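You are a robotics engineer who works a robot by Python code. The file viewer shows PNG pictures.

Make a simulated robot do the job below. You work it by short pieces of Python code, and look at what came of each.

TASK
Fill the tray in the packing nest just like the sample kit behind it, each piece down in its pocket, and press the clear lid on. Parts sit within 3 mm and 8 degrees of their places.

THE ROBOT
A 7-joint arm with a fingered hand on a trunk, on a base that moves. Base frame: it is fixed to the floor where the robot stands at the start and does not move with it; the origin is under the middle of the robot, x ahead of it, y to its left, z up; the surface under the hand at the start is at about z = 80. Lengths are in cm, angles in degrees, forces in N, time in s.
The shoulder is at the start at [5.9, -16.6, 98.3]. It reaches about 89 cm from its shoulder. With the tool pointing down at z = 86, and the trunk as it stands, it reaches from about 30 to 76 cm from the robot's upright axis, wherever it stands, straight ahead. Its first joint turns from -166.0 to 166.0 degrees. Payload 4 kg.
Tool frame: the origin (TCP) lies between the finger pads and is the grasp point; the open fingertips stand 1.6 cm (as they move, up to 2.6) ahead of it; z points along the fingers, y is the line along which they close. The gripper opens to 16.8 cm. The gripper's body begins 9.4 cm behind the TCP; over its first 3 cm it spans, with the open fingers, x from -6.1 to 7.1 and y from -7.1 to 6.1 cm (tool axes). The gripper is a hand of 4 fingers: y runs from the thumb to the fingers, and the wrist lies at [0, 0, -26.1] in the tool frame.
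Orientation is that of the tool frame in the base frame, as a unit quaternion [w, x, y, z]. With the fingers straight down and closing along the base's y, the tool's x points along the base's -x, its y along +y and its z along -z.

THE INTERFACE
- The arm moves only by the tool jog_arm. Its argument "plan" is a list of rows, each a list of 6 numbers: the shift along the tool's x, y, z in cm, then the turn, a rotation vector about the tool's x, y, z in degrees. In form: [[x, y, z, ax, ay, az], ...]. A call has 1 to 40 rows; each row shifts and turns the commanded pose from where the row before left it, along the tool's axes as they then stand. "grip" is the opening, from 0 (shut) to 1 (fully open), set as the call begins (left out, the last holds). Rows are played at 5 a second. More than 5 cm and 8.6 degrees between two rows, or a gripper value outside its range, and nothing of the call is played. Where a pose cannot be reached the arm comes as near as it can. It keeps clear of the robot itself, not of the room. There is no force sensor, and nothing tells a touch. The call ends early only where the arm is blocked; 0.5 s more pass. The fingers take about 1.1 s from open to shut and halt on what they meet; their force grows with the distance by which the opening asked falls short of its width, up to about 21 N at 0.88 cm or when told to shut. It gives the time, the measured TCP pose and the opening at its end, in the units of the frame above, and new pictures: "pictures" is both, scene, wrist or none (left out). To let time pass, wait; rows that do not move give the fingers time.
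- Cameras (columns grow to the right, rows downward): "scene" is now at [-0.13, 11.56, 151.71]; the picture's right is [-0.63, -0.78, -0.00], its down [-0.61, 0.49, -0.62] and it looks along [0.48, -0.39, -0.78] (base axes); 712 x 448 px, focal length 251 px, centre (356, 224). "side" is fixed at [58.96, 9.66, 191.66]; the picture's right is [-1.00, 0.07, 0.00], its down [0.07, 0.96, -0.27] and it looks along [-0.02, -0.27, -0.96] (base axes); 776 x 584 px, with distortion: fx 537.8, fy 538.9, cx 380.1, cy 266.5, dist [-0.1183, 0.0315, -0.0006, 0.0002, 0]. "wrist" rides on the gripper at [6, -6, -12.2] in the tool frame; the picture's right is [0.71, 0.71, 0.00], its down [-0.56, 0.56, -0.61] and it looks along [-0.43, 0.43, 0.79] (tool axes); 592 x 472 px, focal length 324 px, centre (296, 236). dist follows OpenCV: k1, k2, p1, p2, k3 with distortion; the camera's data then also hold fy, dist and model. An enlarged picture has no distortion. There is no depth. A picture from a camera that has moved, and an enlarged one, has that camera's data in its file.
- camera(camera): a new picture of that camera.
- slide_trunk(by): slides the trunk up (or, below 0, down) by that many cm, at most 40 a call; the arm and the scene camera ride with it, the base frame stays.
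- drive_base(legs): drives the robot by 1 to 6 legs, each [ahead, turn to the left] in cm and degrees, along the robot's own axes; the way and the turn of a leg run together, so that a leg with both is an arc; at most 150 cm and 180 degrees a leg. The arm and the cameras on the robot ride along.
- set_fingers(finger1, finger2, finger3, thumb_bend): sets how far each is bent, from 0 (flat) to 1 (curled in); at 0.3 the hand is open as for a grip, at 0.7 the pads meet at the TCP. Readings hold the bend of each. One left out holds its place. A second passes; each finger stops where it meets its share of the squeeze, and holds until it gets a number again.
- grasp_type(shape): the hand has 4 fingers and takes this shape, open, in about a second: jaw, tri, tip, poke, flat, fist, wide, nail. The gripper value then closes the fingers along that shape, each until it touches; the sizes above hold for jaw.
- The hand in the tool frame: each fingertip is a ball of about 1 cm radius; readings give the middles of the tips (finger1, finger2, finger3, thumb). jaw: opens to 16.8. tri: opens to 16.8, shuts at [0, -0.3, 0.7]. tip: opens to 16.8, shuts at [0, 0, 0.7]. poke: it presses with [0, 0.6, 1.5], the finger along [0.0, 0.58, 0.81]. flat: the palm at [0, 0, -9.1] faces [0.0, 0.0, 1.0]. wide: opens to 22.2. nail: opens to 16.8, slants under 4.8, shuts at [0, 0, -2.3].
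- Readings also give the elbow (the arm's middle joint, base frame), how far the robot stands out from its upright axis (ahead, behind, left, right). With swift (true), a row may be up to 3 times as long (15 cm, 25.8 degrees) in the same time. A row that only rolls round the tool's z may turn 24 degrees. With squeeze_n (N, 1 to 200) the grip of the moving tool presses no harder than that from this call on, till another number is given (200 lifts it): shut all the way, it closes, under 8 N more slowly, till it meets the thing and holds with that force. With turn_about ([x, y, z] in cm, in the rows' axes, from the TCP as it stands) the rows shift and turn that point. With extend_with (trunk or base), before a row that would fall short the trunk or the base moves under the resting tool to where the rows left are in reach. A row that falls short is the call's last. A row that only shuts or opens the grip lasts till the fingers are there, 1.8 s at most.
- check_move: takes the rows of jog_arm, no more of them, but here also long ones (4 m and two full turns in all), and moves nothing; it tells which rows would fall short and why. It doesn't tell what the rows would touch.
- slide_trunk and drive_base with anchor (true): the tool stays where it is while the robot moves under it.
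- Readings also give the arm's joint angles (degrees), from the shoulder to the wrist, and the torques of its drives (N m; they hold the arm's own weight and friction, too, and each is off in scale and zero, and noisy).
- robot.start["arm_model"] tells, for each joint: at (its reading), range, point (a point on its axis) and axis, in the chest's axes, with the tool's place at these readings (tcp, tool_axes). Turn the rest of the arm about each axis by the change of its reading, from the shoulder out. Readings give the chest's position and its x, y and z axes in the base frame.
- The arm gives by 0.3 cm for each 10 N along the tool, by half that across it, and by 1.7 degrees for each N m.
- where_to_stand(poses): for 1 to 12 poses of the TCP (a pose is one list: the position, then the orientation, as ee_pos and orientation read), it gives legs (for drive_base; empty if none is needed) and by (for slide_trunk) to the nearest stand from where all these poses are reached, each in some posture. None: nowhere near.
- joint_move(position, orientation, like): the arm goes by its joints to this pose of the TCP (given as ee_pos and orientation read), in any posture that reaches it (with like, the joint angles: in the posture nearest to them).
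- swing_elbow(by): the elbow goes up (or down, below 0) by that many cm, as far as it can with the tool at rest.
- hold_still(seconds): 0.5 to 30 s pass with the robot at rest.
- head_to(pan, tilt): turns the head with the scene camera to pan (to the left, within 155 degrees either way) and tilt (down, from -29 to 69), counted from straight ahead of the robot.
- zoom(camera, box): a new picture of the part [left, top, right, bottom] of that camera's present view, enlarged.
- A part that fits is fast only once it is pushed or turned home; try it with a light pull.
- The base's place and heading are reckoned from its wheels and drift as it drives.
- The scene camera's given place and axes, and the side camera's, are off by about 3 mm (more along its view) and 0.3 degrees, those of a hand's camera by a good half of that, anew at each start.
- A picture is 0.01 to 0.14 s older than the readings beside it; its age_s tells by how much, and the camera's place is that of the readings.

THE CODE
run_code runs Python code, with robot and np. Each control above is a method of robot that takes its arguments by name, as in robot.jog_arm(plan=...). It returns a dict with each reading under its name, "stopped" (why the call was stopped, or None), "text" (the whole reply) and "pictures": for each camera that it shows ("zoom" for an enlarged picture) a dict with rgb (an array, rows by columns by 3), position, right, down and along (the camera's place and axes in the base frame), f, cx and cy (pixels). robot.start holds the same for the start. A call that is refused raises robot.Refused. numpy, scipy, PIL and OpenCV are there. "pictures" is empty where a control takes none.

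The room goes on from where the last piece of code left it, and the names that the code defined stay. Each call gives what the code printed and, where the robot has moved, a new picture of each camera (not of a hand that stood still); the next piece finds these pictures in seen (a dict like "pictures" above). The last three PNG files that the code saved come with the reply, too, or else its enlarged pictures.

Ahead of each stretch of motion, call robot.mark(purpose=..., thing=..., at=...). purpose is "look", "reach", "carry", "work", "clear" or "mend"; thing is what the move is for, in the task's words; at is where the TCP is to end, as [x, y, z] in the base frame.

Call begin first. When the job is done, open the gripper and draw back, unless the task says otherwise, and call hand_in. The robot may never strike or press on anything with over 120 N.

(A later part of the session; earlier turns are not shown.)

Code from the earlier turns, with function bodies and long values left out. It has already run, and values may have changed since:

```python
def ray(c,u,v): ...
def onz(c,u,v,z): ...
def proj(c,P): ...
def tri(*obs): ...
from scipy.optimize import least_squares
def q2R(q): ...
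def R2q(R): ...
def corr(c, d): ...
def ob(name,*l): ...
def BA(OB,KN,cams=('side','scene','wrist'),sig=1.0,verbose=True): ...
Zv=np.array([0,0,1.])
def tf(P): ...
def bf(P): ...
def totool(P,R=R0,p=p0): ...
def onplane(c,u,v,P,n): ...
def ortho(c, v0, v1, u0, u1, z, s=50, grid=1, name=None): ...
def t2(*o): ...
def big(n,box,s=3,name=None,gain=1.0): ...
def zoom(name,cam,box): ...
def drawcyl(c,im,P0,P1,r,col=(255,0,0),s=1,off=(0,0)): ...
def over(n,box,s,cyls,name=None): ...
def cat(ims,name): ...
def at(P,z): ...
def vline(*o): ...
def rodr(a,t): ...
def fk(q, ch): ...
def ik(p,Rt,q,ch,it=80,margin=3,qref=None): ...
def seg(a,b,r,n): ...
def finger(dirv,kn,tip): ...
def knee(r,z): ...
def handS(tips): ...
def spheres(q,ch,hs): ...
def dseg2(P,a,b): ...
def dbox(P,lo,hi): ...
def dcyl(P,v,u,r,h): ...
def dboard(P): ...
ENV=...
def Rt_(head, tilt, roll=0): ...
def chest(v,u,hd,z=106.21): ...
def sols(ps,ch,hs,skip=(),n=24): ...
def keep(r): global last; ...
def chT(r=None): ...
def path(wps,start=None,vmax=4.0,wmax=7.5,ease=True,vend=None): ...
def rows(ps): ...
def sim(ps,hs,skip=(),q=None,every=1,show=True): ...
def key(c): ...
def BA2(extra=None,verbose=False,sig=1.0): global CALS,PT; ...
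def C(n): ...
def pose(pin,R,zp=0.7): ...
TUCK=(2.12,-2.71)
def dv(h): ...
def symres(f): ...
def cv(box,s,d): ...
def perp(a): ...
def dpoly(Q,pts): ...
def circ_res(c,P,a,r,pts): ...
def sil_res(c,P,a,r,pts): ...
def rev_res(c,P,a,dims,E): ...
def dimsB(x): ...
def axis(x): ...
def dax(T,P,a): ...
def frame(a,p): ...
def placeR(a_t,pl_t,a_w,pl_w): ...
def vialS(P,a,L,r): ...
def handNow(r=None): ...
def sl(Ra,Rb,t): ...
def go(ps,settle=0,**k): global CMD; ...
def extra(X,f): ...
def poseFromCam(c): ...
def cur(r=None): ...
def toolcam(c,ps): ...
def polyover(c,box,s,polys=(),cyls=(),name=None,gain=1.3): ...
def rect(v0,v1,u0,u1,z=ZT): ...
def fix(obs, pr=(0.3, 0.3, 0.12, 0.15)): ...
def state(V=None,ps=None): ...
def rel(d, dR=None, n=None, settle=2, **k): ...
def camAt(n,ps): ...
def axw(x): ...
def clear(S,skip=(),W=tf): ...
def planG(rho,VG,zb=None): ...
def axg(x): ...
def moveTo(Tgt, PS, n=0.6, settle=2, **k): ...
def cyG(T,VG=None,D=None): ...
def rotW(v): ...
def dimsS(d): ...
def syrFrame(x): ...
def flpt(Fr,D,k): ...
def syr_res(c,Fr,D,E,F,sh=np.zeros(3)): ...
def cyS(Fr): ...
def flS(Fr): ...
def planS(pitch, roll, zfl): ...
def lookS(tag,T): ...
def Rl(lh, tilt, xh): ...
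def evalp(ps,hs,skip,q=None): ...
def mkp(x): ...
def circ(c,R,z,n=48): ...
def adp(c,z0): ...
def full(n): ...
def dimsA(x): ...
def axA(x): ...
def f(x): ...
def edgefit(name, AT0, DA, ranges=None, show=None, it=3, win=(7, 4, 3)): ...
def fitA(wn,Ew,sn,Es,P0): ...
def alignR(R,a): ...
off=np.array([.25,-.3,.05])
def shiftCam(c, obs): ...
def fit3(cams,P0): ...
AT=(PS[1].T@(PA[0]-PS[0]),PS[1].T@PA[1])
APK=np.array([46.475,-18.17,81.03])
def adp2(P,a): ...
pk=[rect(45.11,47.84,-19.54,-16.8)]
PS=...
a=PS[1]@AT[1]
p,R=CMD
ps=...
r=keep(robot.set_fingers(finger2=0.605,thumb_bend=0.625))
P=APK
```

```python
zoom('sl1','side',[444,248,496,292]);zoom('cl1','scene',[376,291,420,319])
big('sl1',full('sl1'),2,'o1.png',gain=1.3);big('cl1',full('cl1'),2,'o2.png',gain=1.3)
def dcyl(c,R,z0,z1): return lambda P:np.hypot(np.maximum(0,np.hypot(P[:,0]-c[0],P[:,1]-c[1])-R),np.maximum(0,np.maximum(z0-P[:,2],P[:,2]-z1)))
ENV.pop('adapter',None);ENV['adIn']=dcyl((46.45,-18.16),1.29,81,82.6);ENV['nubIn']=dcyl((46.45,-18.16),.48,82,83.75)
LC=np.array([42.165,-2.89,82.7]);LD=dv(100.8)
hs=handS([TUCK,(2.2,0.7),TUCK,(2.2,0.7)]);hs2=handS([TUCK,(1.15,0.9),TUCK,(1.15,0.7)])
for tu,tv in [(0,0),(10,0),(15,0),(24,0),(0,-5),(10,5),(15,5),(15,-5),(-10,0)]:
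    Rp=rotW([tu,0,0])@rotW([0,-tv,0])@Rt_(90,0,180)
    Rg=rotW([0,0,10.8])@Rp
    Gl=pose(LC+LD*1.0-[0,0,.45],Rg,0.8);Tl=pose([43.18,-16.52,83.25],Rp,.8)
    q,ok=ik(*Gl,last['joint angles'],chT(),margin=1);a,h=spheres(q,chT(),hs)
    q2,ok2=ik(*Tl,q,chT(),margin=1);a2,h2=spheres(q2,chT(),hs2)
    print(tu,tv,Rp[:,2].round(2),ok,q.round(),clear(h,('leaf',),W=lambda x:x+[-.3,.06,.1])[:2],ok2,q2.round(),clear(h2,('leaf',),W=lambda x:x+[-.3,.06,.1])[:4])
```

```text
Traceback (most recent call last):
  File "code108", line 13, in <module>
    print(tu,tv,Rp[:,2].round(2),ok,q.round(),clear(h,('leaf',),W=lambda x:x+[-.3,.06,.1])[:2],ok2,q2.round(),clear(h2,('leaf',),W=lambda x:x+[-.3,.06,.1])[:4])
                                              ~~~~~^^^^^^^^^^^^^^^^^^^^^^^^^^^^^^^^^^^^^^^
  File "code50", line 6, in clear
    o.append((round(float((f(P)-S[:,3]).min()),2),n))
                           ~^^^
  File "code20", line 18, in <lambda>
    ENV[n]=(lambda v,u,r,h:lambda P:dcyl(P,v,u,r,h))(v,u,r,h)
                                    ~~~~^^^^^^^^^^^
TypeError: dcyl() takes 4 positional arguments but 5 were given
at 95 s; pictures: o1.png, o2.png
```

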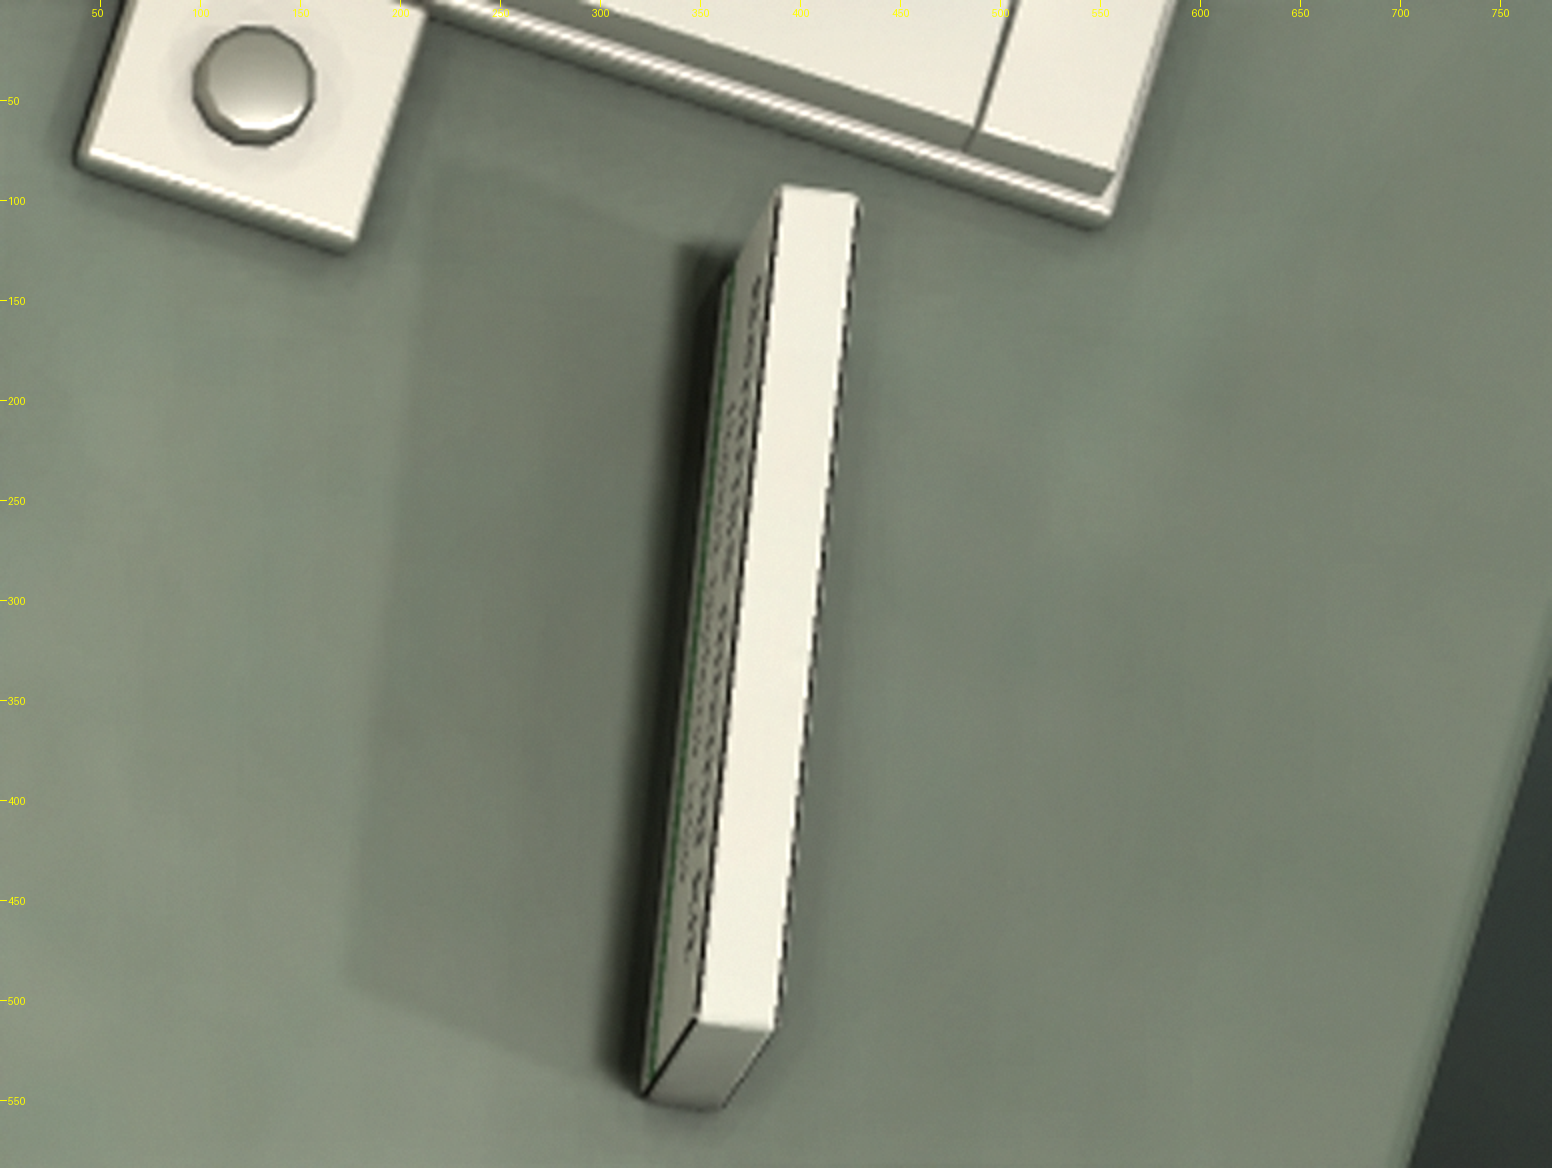

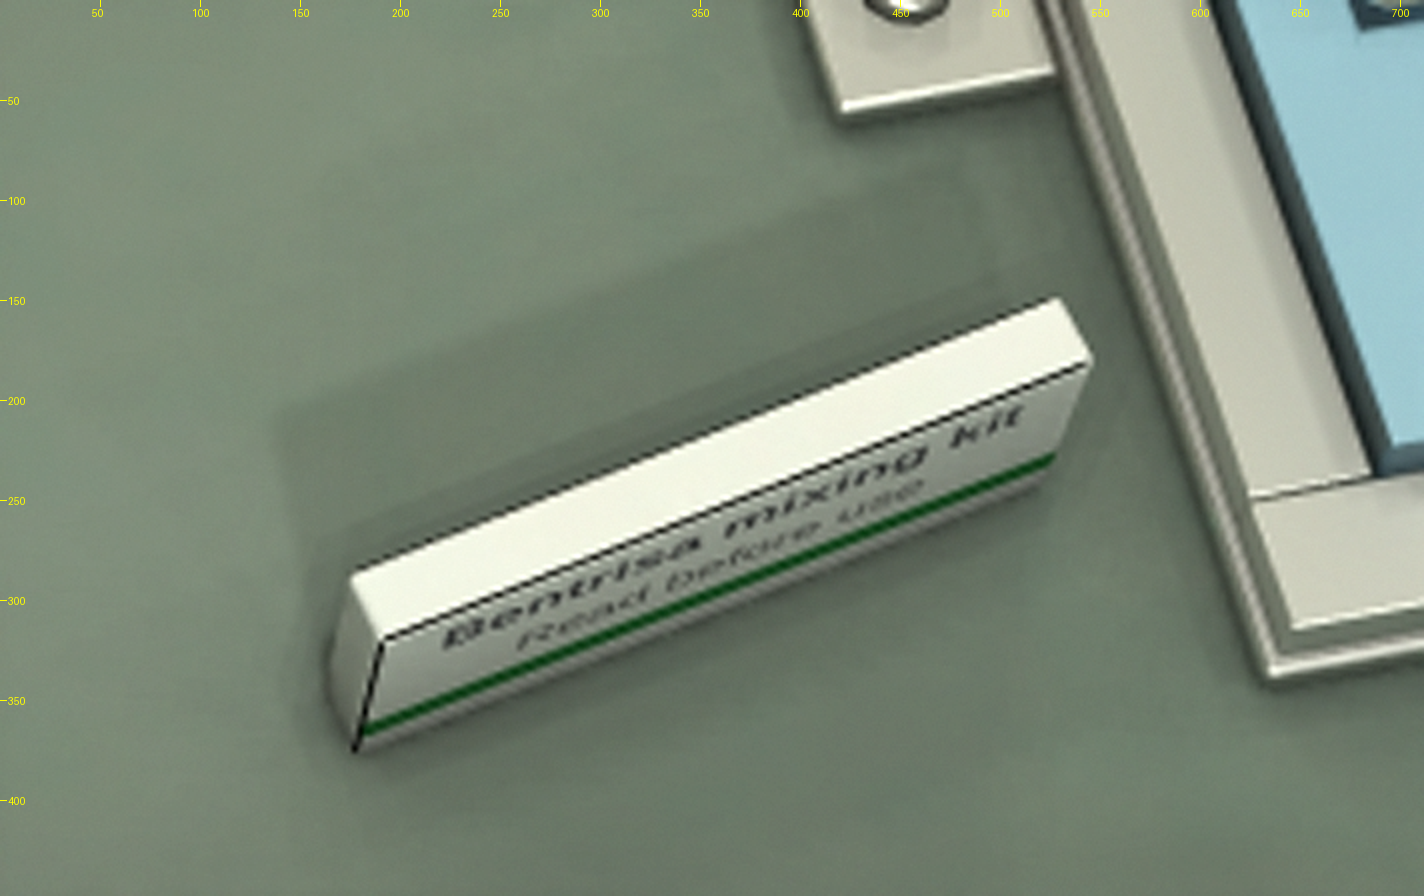

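```python
dcy2=dcyl
print([c.cell_contents for c in ENV['or0'].__closure__],ENV['or0'].__code__.co_freevars)
def dcyl(P,v,u,r,h): return dcy2((v,u),r,80.1,h if h>50 else 80.1+h)(P)
def boxpt(c,M,d,s): return c+M@(np.array(s)*d/2)   # M columns: thickness, length, height axes
LO=[('sl1',(1,-1,1),781,185),('sl1',(-1,-1,1),860,194),('sl1',(1,1,1),697,1020),('sl1',(-1,1,1),775,1030),('sl1',(1,1,-1),645,1100),('sl1',(-1,1,-1),722,1108),
('cl1',(1,-1,1),1059,297),('cl1',(-1,-1,1),1091,360),('cl1',(1,1,1),351,577),('cl1',(-1,1,1),383,640),('cl1',(-1,1,-1),356,752),('cl1',(-1,-1,-1),1040,490)]
def f(x): return np.concatenate([proj(C(n),bf(boxpt(x[:3],rotW([0,0,x[3]]),x[4:7],s)))[0]-[u/2,v/2] for n,s,u,v in LO])
s=least_squares(f,[42.165,-2.89,81.4,10.8,.65,6.95,2.6]);print(s.x,s.fun.round(1));LFX=s.x;DL=s.x[4:7]
for tu,tv in [(0,0),(10,0),(15,0),(24,0),(0,-5),(10,5),(15,5),(15,-5),(-10,0)]:
    Rp=rotW([tu,0,0])@rotW([0,-tv,0])@Rt_(90,0,180)
    Rg=rotW([0,0,10.8])@Rp
    Gl=pose(LC+LD*1.0-[0,0,.45],Rg,0.8);Tl=pose([43.18,-16.52,83.25],Rp,.8)
    q,ok=ik(*Gl,last['joint angles'],chT(),margin=1);a,h=spheres(q,chT(),hs)
    q2,ok2=ik(*Tl,q,chT(),margin=1);a2,h2=spheres(q2,chT(),hs2)
    print(tu,tv,Rp[:,2].round(2),ok,q.round(),clear(h,('leaf',),W=lambda x:x+[-.3,.06,.1])[:2],ok2,q2.round(),clear(h2,('leaf',),W=lambda x:x+[-.3,.06,.1])[:4])
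```

```text
[5.8, 1.45, -3.1, 51.55] ('h', 'r', 'u', 'v')
[42.15 -2.91 81.32 10.78  0.62  6.93  2.77] [ 0.7 -0.4 -0.3  0.3  0.7 -2.2  0.8 -1.8 -0.6 -1.  -0.9  0.3 -1.1  1.2 -0.2  1.2 -0.8 -0.6 -1.4  0.8 -2.2  2.8  1.  -3. ]
0 0 [ 0.  0. -1.] True [  74. -125.   14.  130.   -0.   36.   28.] [(1.26, 'table'), (2.32, 'or0')] True [  85. -106.    9.  134.   -0.   36.    8.] [(0.4, 'adIn'), (0.43, 'tray'), (0.72, 'nubIn'), (0.87, 'greenIn')]
10 0 [ 0.    0.17 -0.98] True [  78. -117.   14.  132.  -11.   31.   22.] [(1.25, 'table'), (1.85, 'or0')] True [ 89. -96.  12. 132. -12.  36.   2.] [(0.41, 'adIn'), (0.43, 'tray'), (0.53, 'nubIn'), (0.92, 'greenIn')]
15 0 [ 0.    0.26 -0.97] True [  80. -112.   15.  132.  -17.   29.   18.] [(1.25, 'table'), (1.64, 'or0')] True [ 90. -92.  14. 131. -18.  37.  -0.] [(0.41, 'adIn'), (0.43, 'tray'), (0.44, 'nubIn'), (0.91, 'greenIn')]
24 0 [ 0.    0.41 -0.91] True [  83. -105.   19.  132.  -27.   27.   11.] [(1.24, 'table'), (1.32, 'or0')] True [ 93. -84.  20. 127. -29.  38.  -4.] [(0.26, 'nubIn'), (0.42, 'adIn'), (0.44, 'tray'), (0.91, 'greenIn')]
0 -5 [-0.09  0.   -1.  ] True [  71. -120.   17.  127.   -3.   41.   28.] [(1.06, 'table'), (1.87, 'or0')] True [  83. -103.   12.  130.   -1.   42.    8.] [(0.33, 'tray'), (0.37, 'adIn'), (0.56, 'nubIn'), (0.75, 'greenIn')]
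10 5 [ 0.09  0.17 -0.98] True [  81. -121.   12.  136.   -9.   25.   21.] [(1.06, 'table'), (2.37, 'or0')] True [ 91. -98.   9. 136. -12.  30.   1.] [(0.43, 'adIn'), (0.53, 'tray'), (0.7, 'nubIn'), (0.95, 'greenIn')]
15 5 [ 0.09  0.26 -0.96] True [  83. -116.   13.  136.  -15.   23.   17.] [(1.05, 'table'), (2.17, 'or0')] True [ 93. -93.  12. 135. -18.  30.  -2.] [(0.43, 'adIn'), (0.53, 'tray'), (0.6, 'nubIn'), (0.95, 'greenIn')]
15 -5 [-0.09  0.26 -0.96] True [  77. -109.   18.  129.  -19.   35.   19.] [(1.06, 'table'), (1.2, 'or0')] True [ 88. -90.  17. 127. -19.  42.   1.] [(0.29, 'nubIn'), (0.34, 'tray'), (0.38, 'adIn'), (0.81, 'greenIn')]
-10 0 [ 0.   -0.17 -0.98] True [  68. -131.   17.  127.   10.   42.   34.] [(1.25, 'table'), (2.84, 'or0')] True [  79. -114.   10.  135.   12.   38.   15.] [(0.39, 'adIn'), (0.43, 'tray'), (0.81, 'greenIn'), (0.82, 'nubIn')]
at 95 s; pictures: none, as the robot has not moved
```

```python
RLp=rotW([12,0,0])@rotW([0,-3,0])@Rt_(90,0,180);RLg=rotW([0,0,10.78])@RLp
LC=np.array([42.15,-2.91,82.7]);LD=dv(100.78)
GL=pose(LC+LD*1.0-[0,0,.5],RLg,0.8)
p0,R0=CMD
wps=[(p0+[0,0,2.2],R0),(np.array([44.9,-14,88.0]),sl(R0,RLg,.35)),(np.array([42.9,-5.2,87.4]),sl(R0,RLg,.92)),(GL[0]+off+[0,-.1,2.4],RLg)]
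ps=path(wps,start=CMD,vmax=3.2)
q=sim(ps,handNow(),skip=())
c=robot.check_move(plan=rows(ps));print(c['text'])
```

```text
0 [ 46.02 -18.65  83.85] True [ 95. -83.  23. 123. -30.  36.  -8.] (11.4, 'blueIn') [(-0.23, 'syrIn'), (0.18, 'tray')]
1 [ 46.02 -18.65  85.26] True [ 95. -83.  21. 122. -31.  38.  -6.] (12.21, 'wallR') [(0.97, 'syrIn'), (1.14, 'adIn')]
2 [ 45.6  -16.93  87.4 ] True [ 94. -87.  15. 124. -30.  40.  -3.] (14.85, 'wallR') [(2.76, 'greenIn'), (2.9, 'nubIn')]
3 [ 44.89 -13.97  88.  ] True [ 92. -93.  11. 127. -27.  40.   1.] (15.33, 'nubIn') [(2.86, 'greenIn'), (3.9, 'syrIn')]
4 [ 44.2  -10.93  87.93] True [ 90. -99.   8. 130. -23.  38.   5.] (15.6, 'nubIn') [(2.77, 'greenIn'), (4.27, 'syrIn')]
5 [43.53 -7.89 87.73] True [  87. -105.    6.  132.  -19.   37.   10.] (15.92, 'greenIn') [(3.35, 'leaf'), (3.85, 'or0')]
6 [42.82 -4.88 87.32] True [  83. -112.    6.  132.  -15.   36.   16.] (15.14, 'or0') [(2.73, 'leaf'), (2.82, 'or0')]
7 [42.38 -3.15 86.08] True [  82. -115.    8.  133.  -14.   33.   19.] (13.84, 'or0') [(1.72, 'leaf'), (2.46, 'or0')]
8 [42.2  -2.5  85.43] True [  81. -116.    9.  133.  -13.   32.   20.] (13.25, 'or0') [(1.3, 'leaf'), (2.4, 'or0')]
every row is in reach
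fingertips at the last pose, as now bent (base frame): [[37.9, -17.1, 88.4], [40.8, -19.1, 84.7], [37.1, -21.1, 87.6], [35.2, -17.8, 84.5]]
at 95 s; pictures: scene, wrist, side
```

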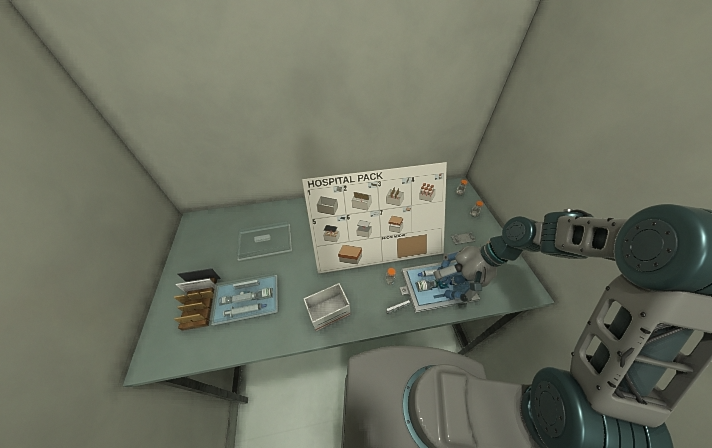

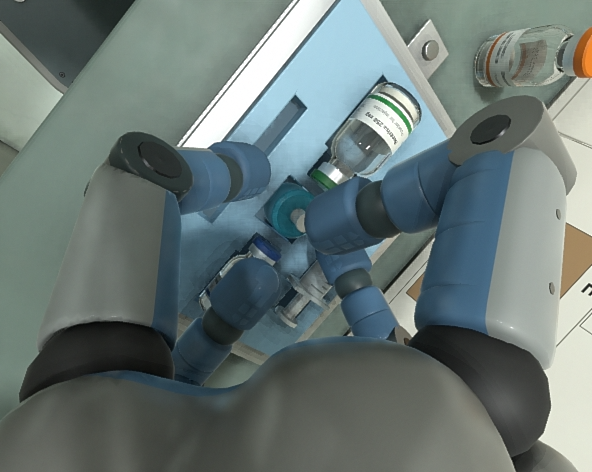

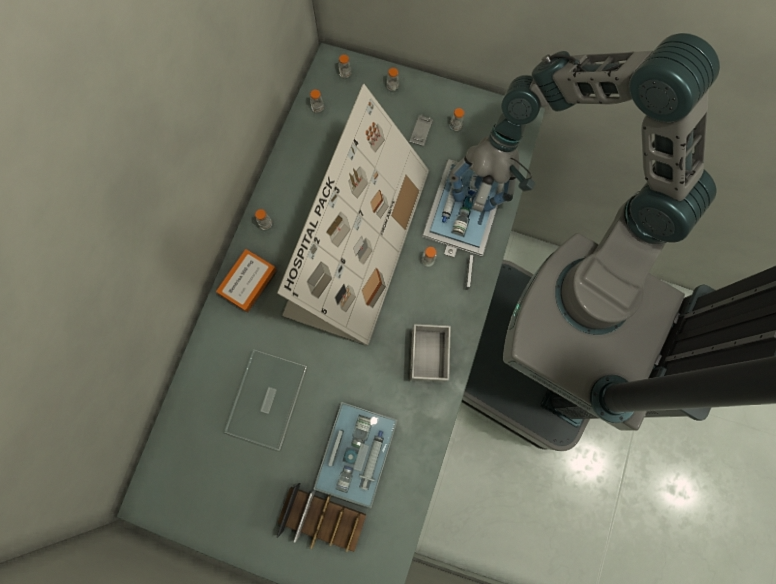

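```python
robot.mark(purpose='reach',thing='leaflet',at=[float(v) for v in bf(GL[0])])
r=go(ps,settle=0)
r=keep(robot.set_fingers(finger2=0.66,thumb_bend=0.66));print(r['fingertips'],r['bend'])
zoom('wl2','wrist',[150,60,450,300]);zoom('sl2','side',[440,240,510,292]);zoom('cl2','scene',[372,283,428,319]);zoom('sn11','side',[405,150,535,265])
def boxE(c,M,d):
    o=[]
    for k in (1,-1): o.append(np.array([boxpt(c,M,d,(a,b,k)) for a,b in((1,1),(1,-1),(-1,-1),(-1,1),(1,1))]))
    for a,b in((1,1),(1,-1),(-1,-1),(-1,1)): o.append(np.array([boxpt(c,M,d,(a,b,1)),boxpt(c,M,d,(a,b,-1))]))
    return o
LB=boxE(LFX[:3],rotW([0,0,LFX[3]]),DL)
polyover(C('wl2'),full('wl2'),2,LB,name='o1.png',gain=1.2)
cat([polyover(C('sl2'),full('sl2'),1,LB,gain=1.2),polyover(C('cl2'),full('cl2'),1,LB,gain=1.2)],'o2.png')
big('sn11',full('sn11'),1,'o3.png')
```

```text
t 96.6 stopped: None pos [37.72, -18.59, 85.61] q [82.6, -117.9, 10.0, 132.0, -13.1, 32.2, 19.8] gap 3.24
at [41.84 -2.34 85.4 ] err [-0.37  0.16 -0.03] [-0.41  0.38 -0.03] chest z 105.92
t 97.8 stopped: None pos [37.71, -18.6, 85.62] q [82.7, -117.8, 10.0, 132.1, -13.2, 32.1, 19.7] gap 2.83
[[2.13, 0.0, -2.71], [-0.01, 2.5, 0.56], [-2.1, 0.01, -2.71], [0.1, -1.77, 0.55]] [0.73, 0.63, 0.73, 0.66]
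at 98 s; pictures: scene, wrist, side, o1.png, o2.png, o3.png
```

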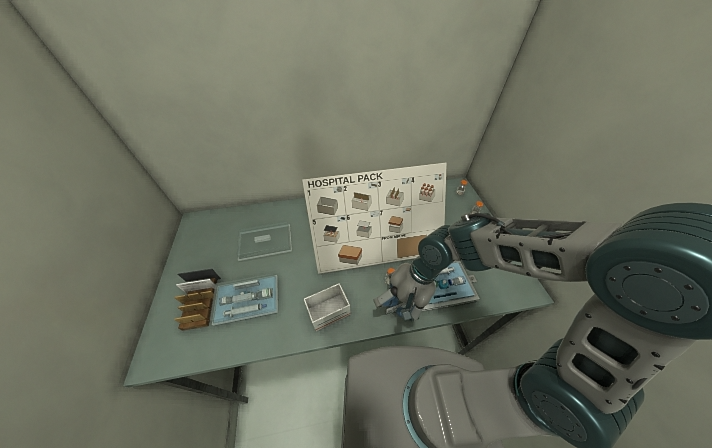

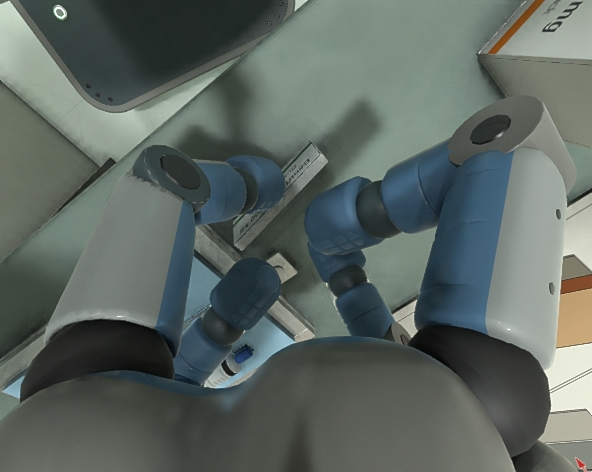

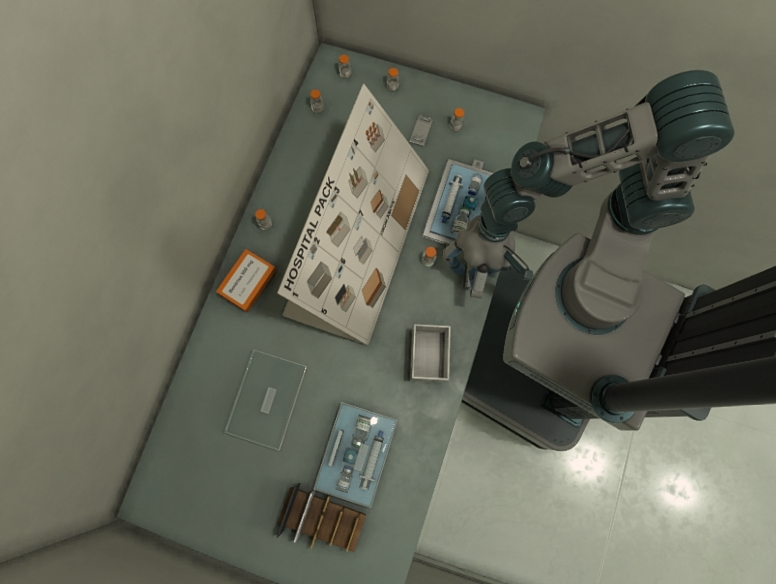

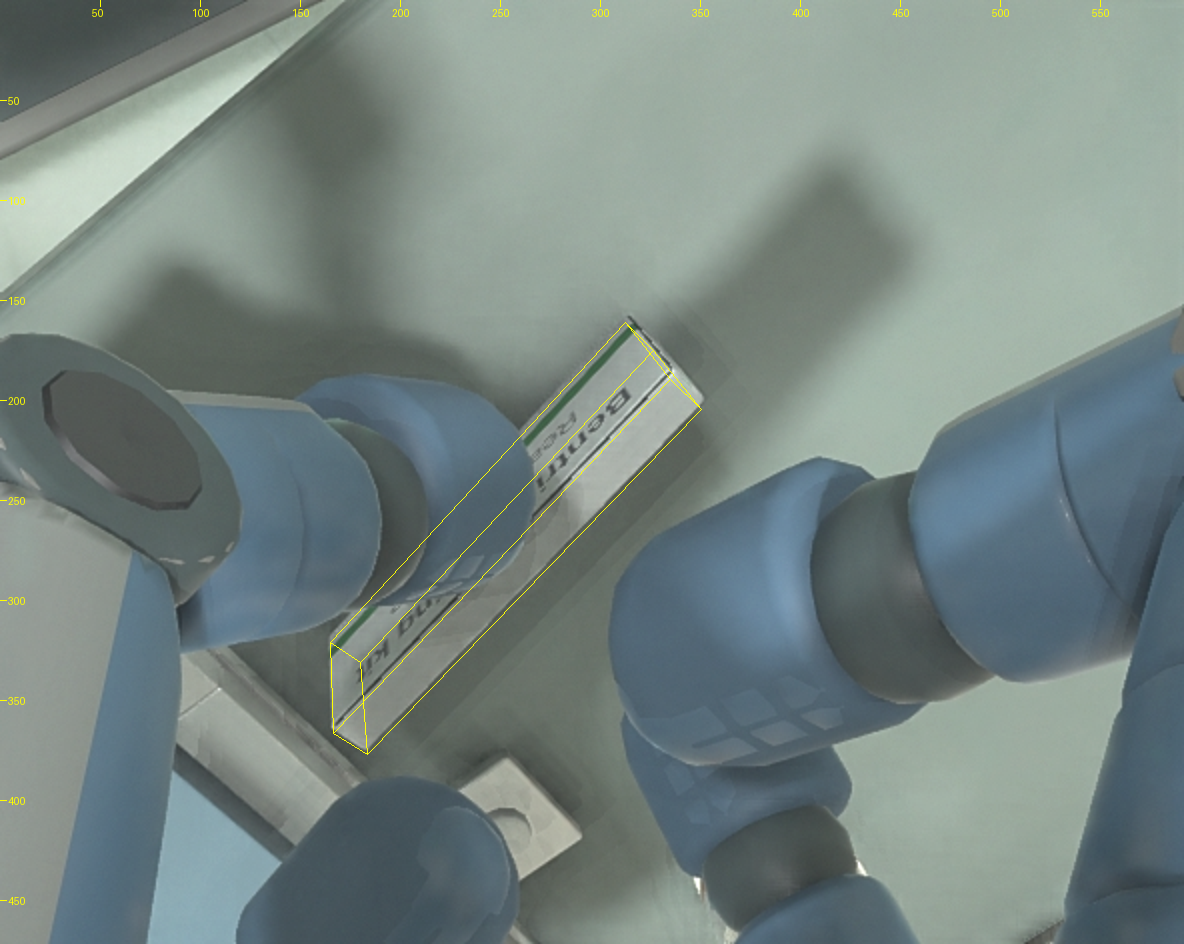

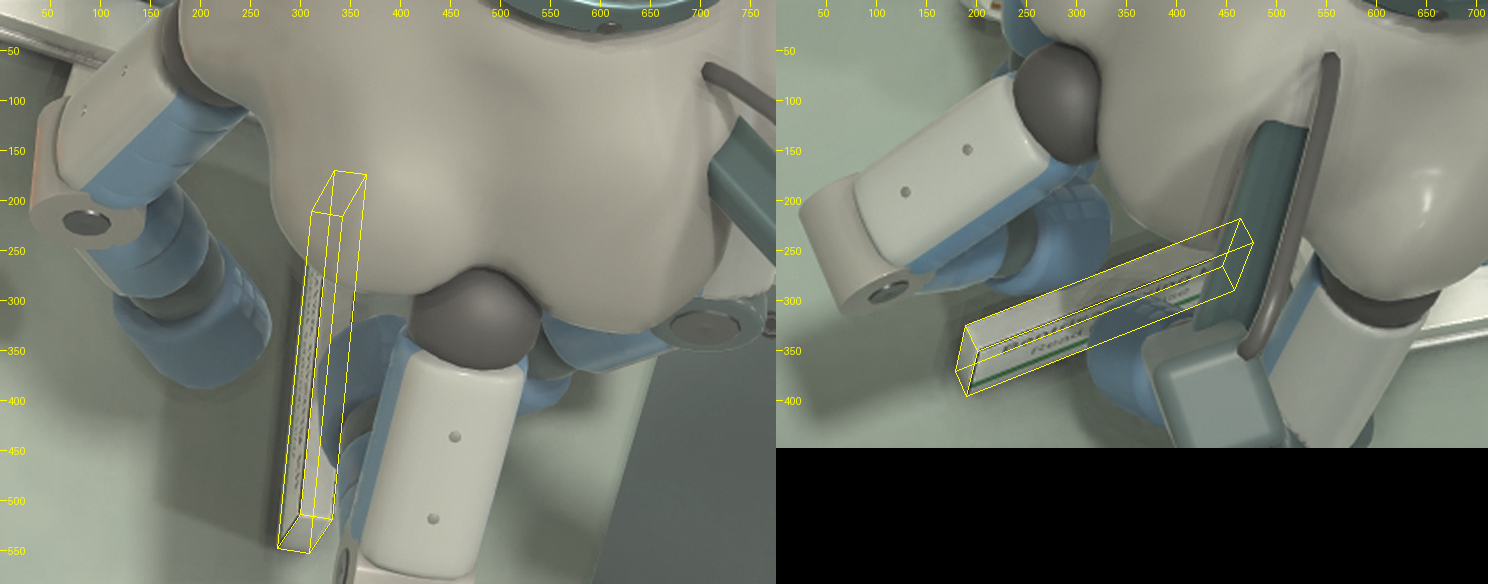

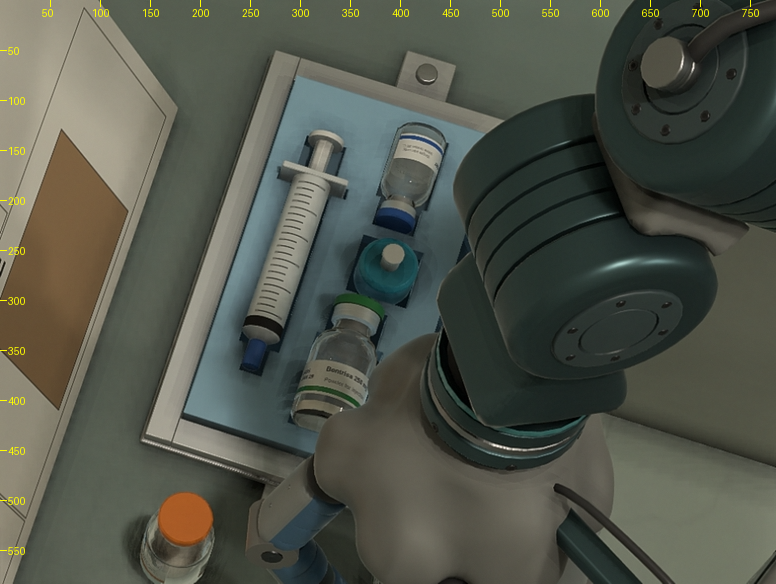

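```python
ML=rotW([0,0,LFX[3]])
PS=fix([('wl2',boxpt(LFX[:3],ML,DL,s),u/2,v/2) for s,u,v in [((-1,1,1),672,372),((1,1,1),706,403),((-1,-1,1),334,729),((1,-1,1),368,750),((-1,1,-1),629,316),((-1,-1,-1),331,636)]])
print(PS[0],PS[0]-CMD[0],GL[0])
GL=pose(LC+LD*1.0-[0,0,.55]-dv(10.78)*0.05,RLg,0.75)
r=moveTo(GL,PS,n=0.9,settle=1);print(r['fingertips'],r['bend'])
zoom('wl3','wrist',[200,110,400,270]);zoom('sl3','side',[440,240,510,292]);zoom('cl3','scene',[372,283,428,319])
polyover(C('wl3'),full('wl3'),2,LB,name='o1.png',gain=1.2)
cat([polyover(C('sl3'),full('sl3'),1,LB,gain=1.2),polyover(C('cl3'),full('cl3'),1,LB,gain=1.2)],'o2.png')
```

```text
fix [ 0.08 -0.08 -0.05 -0.04 -0.01  0.04] res [ 0.7  0.  -0.7 -0.3  0.3 -0.4  0.  -0.  -0.5  0.1  0.1  0.7]
[41.86 -2.39 85.53] [-0.34  0.11  0.1 ] [41.95 -2.1  82.98]
t 99.2 stopped: None pos [37.93, -18.33, 82.66] q [81.9, -117.8, 14.7, 133.4, -12.5, 25.4, 18.8] gap 2.83
at [41.92 -2.03 82.56] err [-0.33  0.18 -0.22] [-0.24  0.17  0.18] chest z 105.92
[[2.13, 0.0, -2.71], [-0.07, 1.8, 0.54], [-2.1, 0.01, -2.71], [0.1, -1.77, 0.55]] [0.73, 0.66, 0.73, 0.66]
at 99 s; pictures: scene, wrist, side, o1.png, o2.png
```

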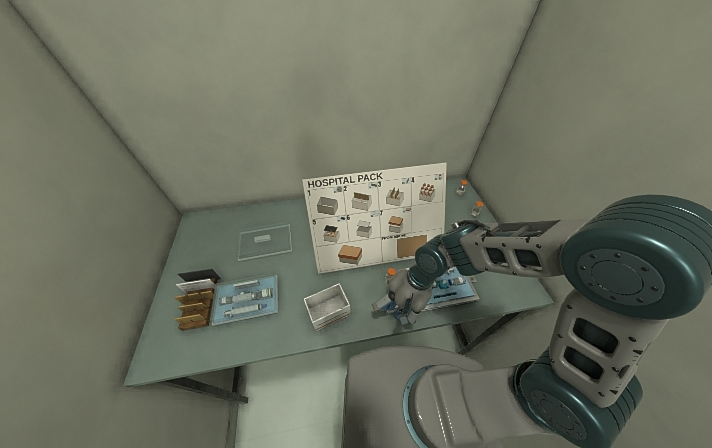

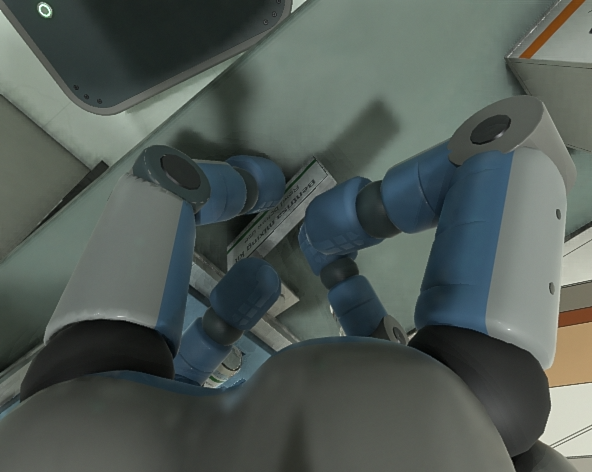

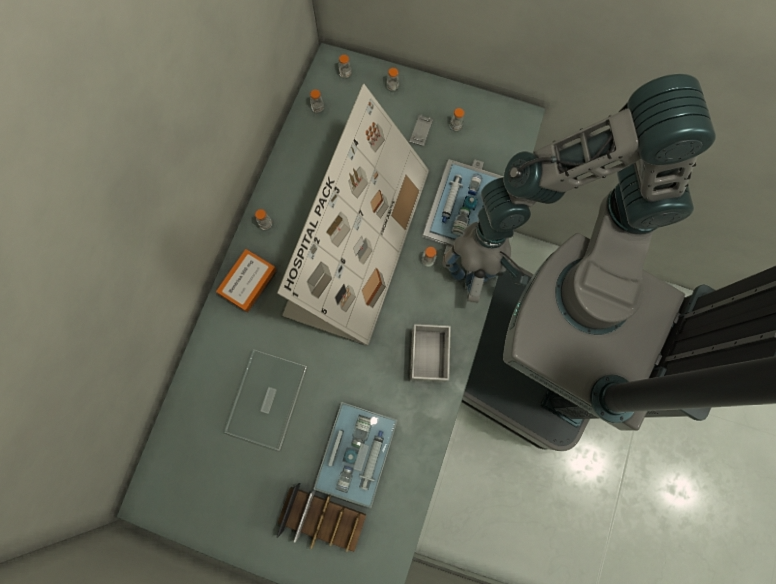

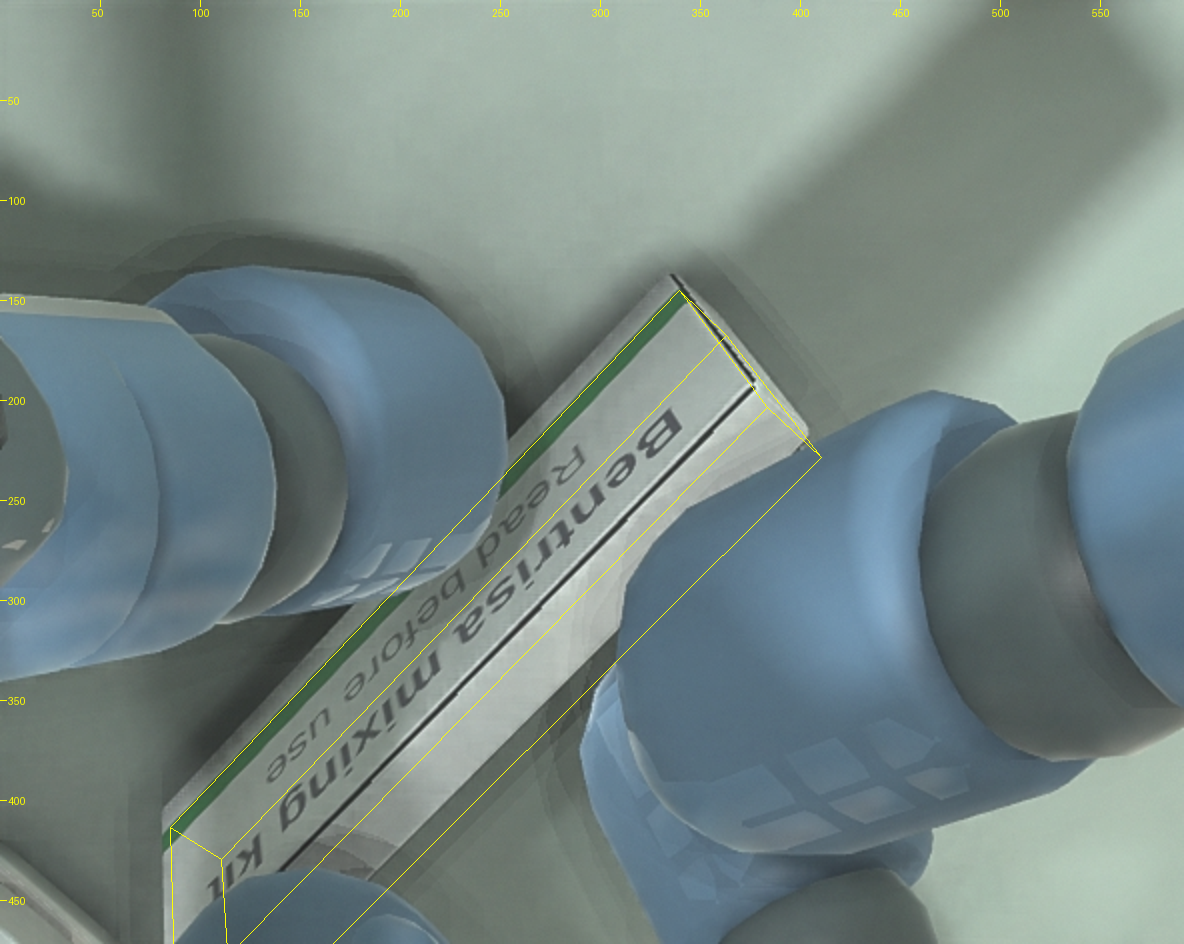

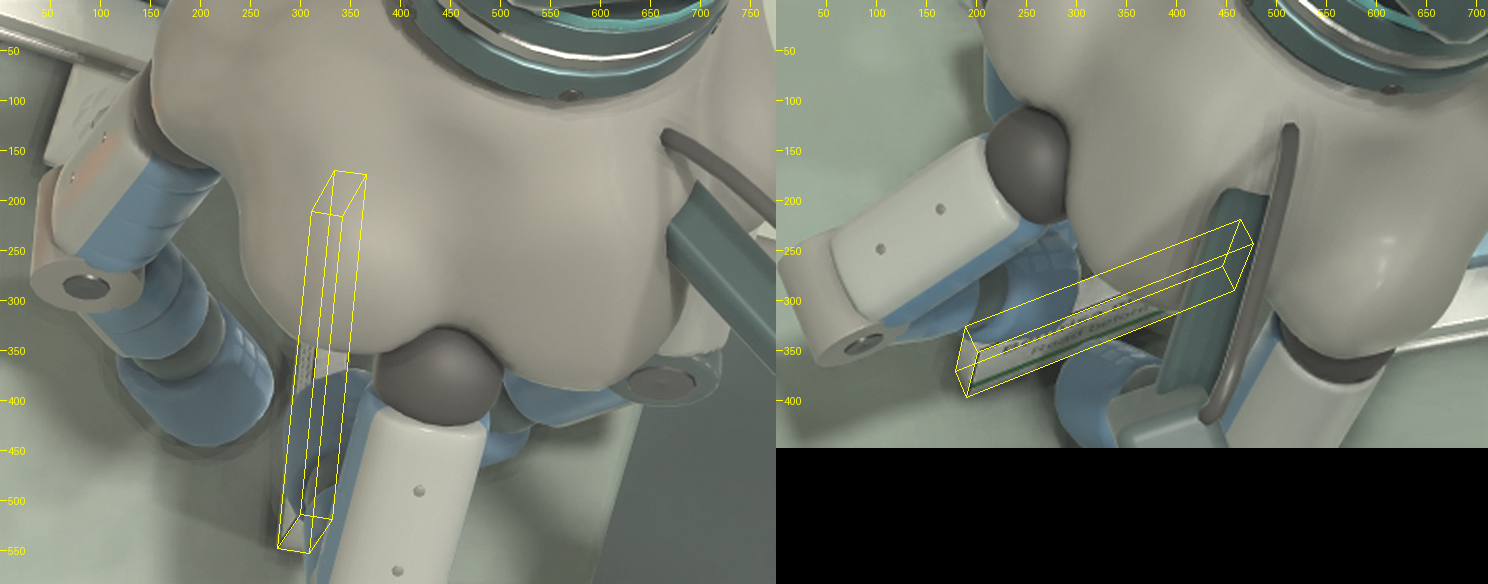

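```python
PS=fix([('wl3',boxpt(LFX[:3],ML,DL,s),u/2,v/2) for s,u,v in [((-1,1,1),755,386),((1,1,1),812,437),((-1,1,-1),672,273),((-1,-1,-1),163,808)]],pr=(.3,.3,.2,.15))
print(PS[0],PS[0]-CMD[0],GL[0])
for t in np.array(last['fingertips'])[[1,3]]: print(ML.T@(PS[0]+PS[1]@t-LC))
```

```text
fix [ 0.13 -0.03  0.14 -0.05  0.02  0.04] res [ 1.1  0.2 -0.7 -0.1 -0.7 -0.4  0.2  0.4]
[42.04 -2.05 82.7 ] [-0.2   0.15 -0.08] [41.9  -2.1  82.88]
[ 1.88  0.89 -0.45]
[-1.68  1.09 -0.61]
at 99 s; pictures: none, as the robot has not moved
```

```python
r=keep(robot.set_fingers(finger2=0.72,thumb_bend=0.696));print(r['fingertips'],r['bend'])
r=keep(robot.hold_still(seconds=0.9));print(r['fingertips'],r['bend'])
zoom('wl4','wrist',[200,110,400,270]);zoom('sl4','side',[440,240,510,292]);zoom('cl4','scene',[372,283,428,319])
polyover(camAt('wl4',PS),full('wl4'),2,LB,name='o1.png',gain=1.2)
cat([polyover(C('sl4'),full('sl4'),1,LB,gain=1.2),polyover(C('cl4'),full('cl4'),1,LB,gain=1.2)],'o2.png')
```

```text
t 100.4 stopped: None pos [37.91, -18.33, 82.68] q [82.0, -117.8, 14.7, 133.4, -12.5, 25.4, 18.8] gap 2.64
[[2.13, 0.0, -2.71], [-0.03, 1.2, 0.75], [-2.1, 0.01, -2.71], [0.01, -1.17, 0.64]] [0.73, 0.68, 0.73, 0.69]
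t 101.3 stopped: None pos [37.92, -18.33, 82.69] q [82.0, -117.8, 14.7, 133.4, -12.5, 25.4, 18.8] gap 2.62
[[2.13, 0.0, -2.71], [-0.04, 1.09, 0.7], [-2.1, 0.01, -2.71], [-0.04, -1.13, 0.74]] [0.73, 0.69, 0.73, 0.69]
at 101 s; pictures: scene, wrist, side, o1.png, o2.png
```

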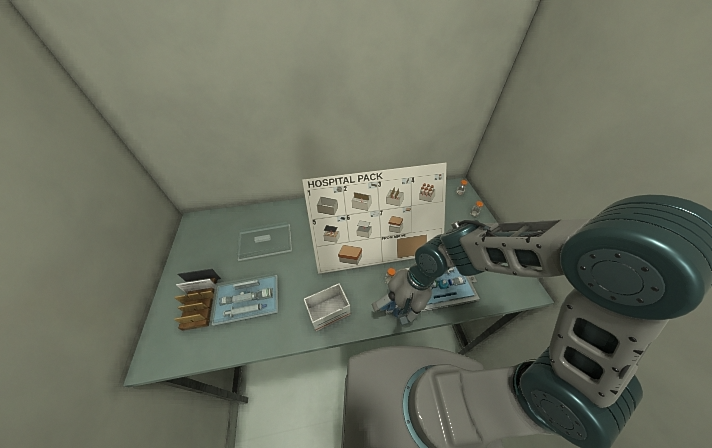

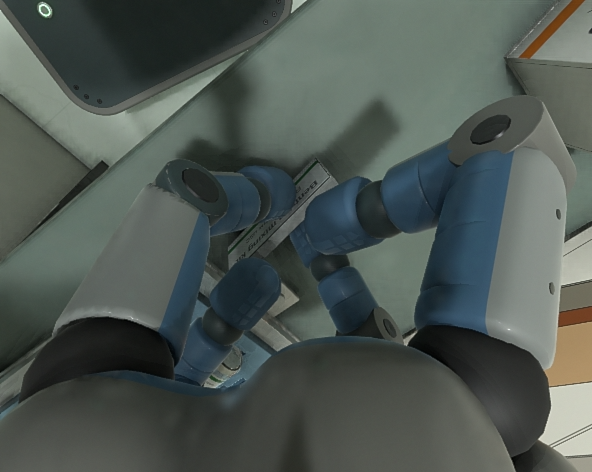

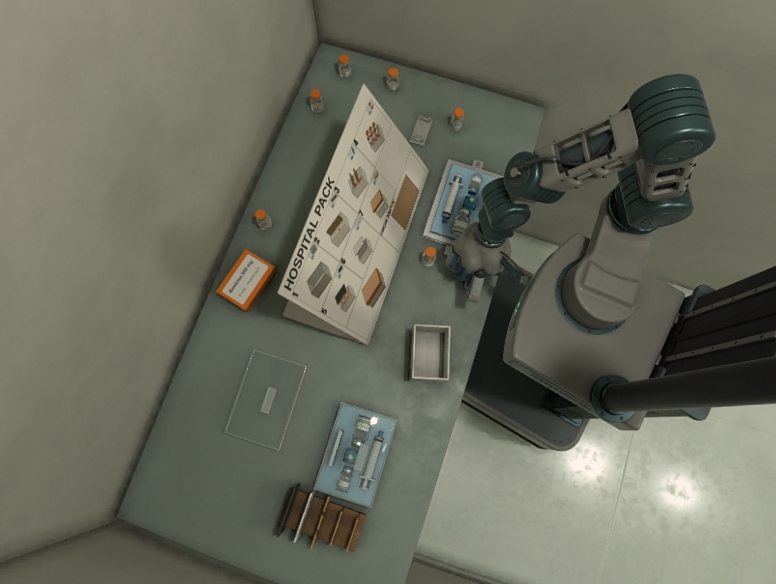

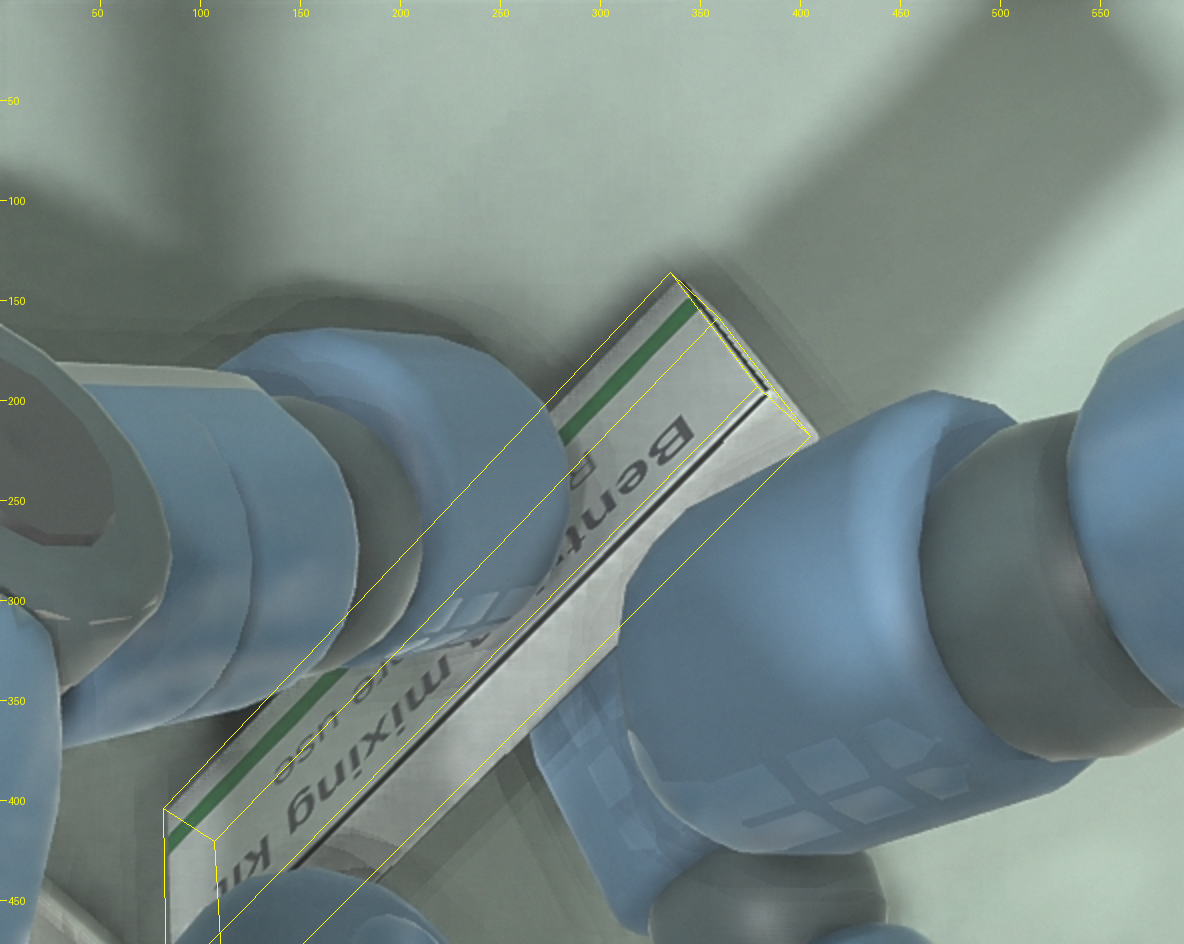

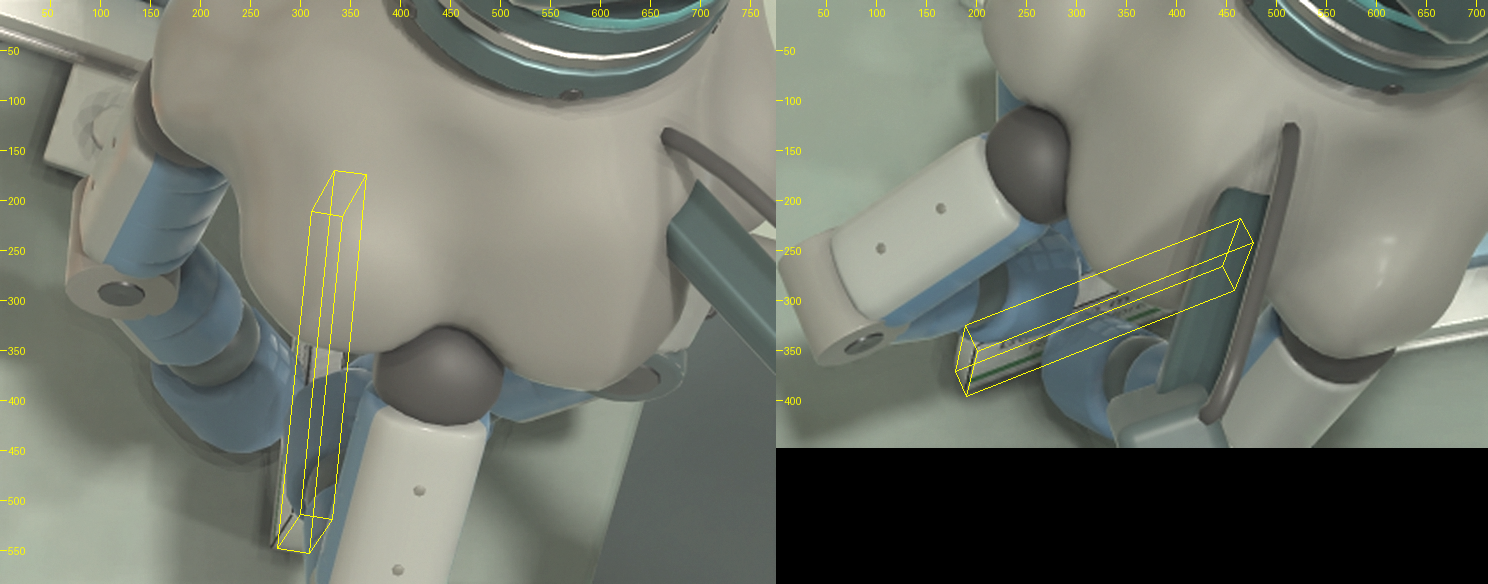

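```python
LT=(PS[1].T@(LFX[:3]+ML@[0.08,0,0]-PS[0]),PS[1].T@ML)   # leaflet in the tool frame
SL=np.array([43.18,-17.52,LFX[2]+0.82])
Rt=np.eye(3)@LT[1].T;TL=(SL-Rt@LT[0],Rt)
robot.mark(purpose='carry',thing='leaflet',at=[float(v) for v in bf(TL[0])])
p0,R0=CMD;dRc=R0@PS[1].T;Rc=dRc@Rt;offL=np.array([.22,-.15,.1])
wps=[(p0+[0,0,1.6],R0),(np.array([42.6,-5.2,86.2]),sl(R0,Rc,.3)),(np.array([43.1,-13,86.3]),sl(R0,Rc,.92)),(TL[0]+offL+[0,0,1.5],Rc)]
ps=path(wps,start=CMD,vmax=2.6)
hs=handNow();res,q=evalp(ps,hs,('leaf',));print([(r_[0],r_[2]) for r_ in res])
print([round(min((p+R@boxpt(LT[0],LT[1],DL,(0,s,-1)))[2] for s in(1,-1)),2) for p,R in ps])
r=go(ps,settle=2);print(r['fingertips'],r['bend'])
zoom('wl5','wrist',[180,100,400,276]);zoom('sl5','side',[455,182,515,227]);zoom('cl5','scene',[420,275,476,311])
big('wl5',full('wl5'),2,'o1.png',gain=1.3);big('sl5',full('sl5'),2,'o2.png',gain=1.3);big('cl5',full('cl5'),2,'o3.png',gain=1.3)
```

```text
[(True, (0.8, 'table')), (True, (1.83, 'table')), (True, (3.61, 'or0')), (True, (3.96, 'tray')), (True, (2.84, 'tray')), (True, (2.23, 'greenIn')), (True, (1.9, 'greenIn')), (True, (1.56, 'greenIn')), (True, (1.21, 'greenIn')), (True, (0.72, 'nubIn'))]
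[np.float64(80.0), np.float64(81.04), np.float64(82.83), np.float64(83.43), np.float64(83.48), np.float64(83.5), np.float64(83.51), np.float64(83.21), np.float64(82.61), np.float64(82.33)]
t 103.7 stopped: None pos [33.32, -32.2, 85.29] q [91.1, -95.4, 10.3, 133.0, -15.2, 34.5, 0.5] gap 2.62
at [ 43.29 -16.52  85.13] err [-0.09  0.29  0.01] [-0.23  0.19  0.53] chest z 105.92
[[2.13, 0.0, -2.71], [-0.04, 1.09, 0.7], [-2.1, 0.01, -2.71], [-0.04, -1.13, 0.74]] [0.73, 0.69, 0.73, 0.69]
at 104 s; pictures: scene, wrist, side, o1.png, o2.png, o3.png
```

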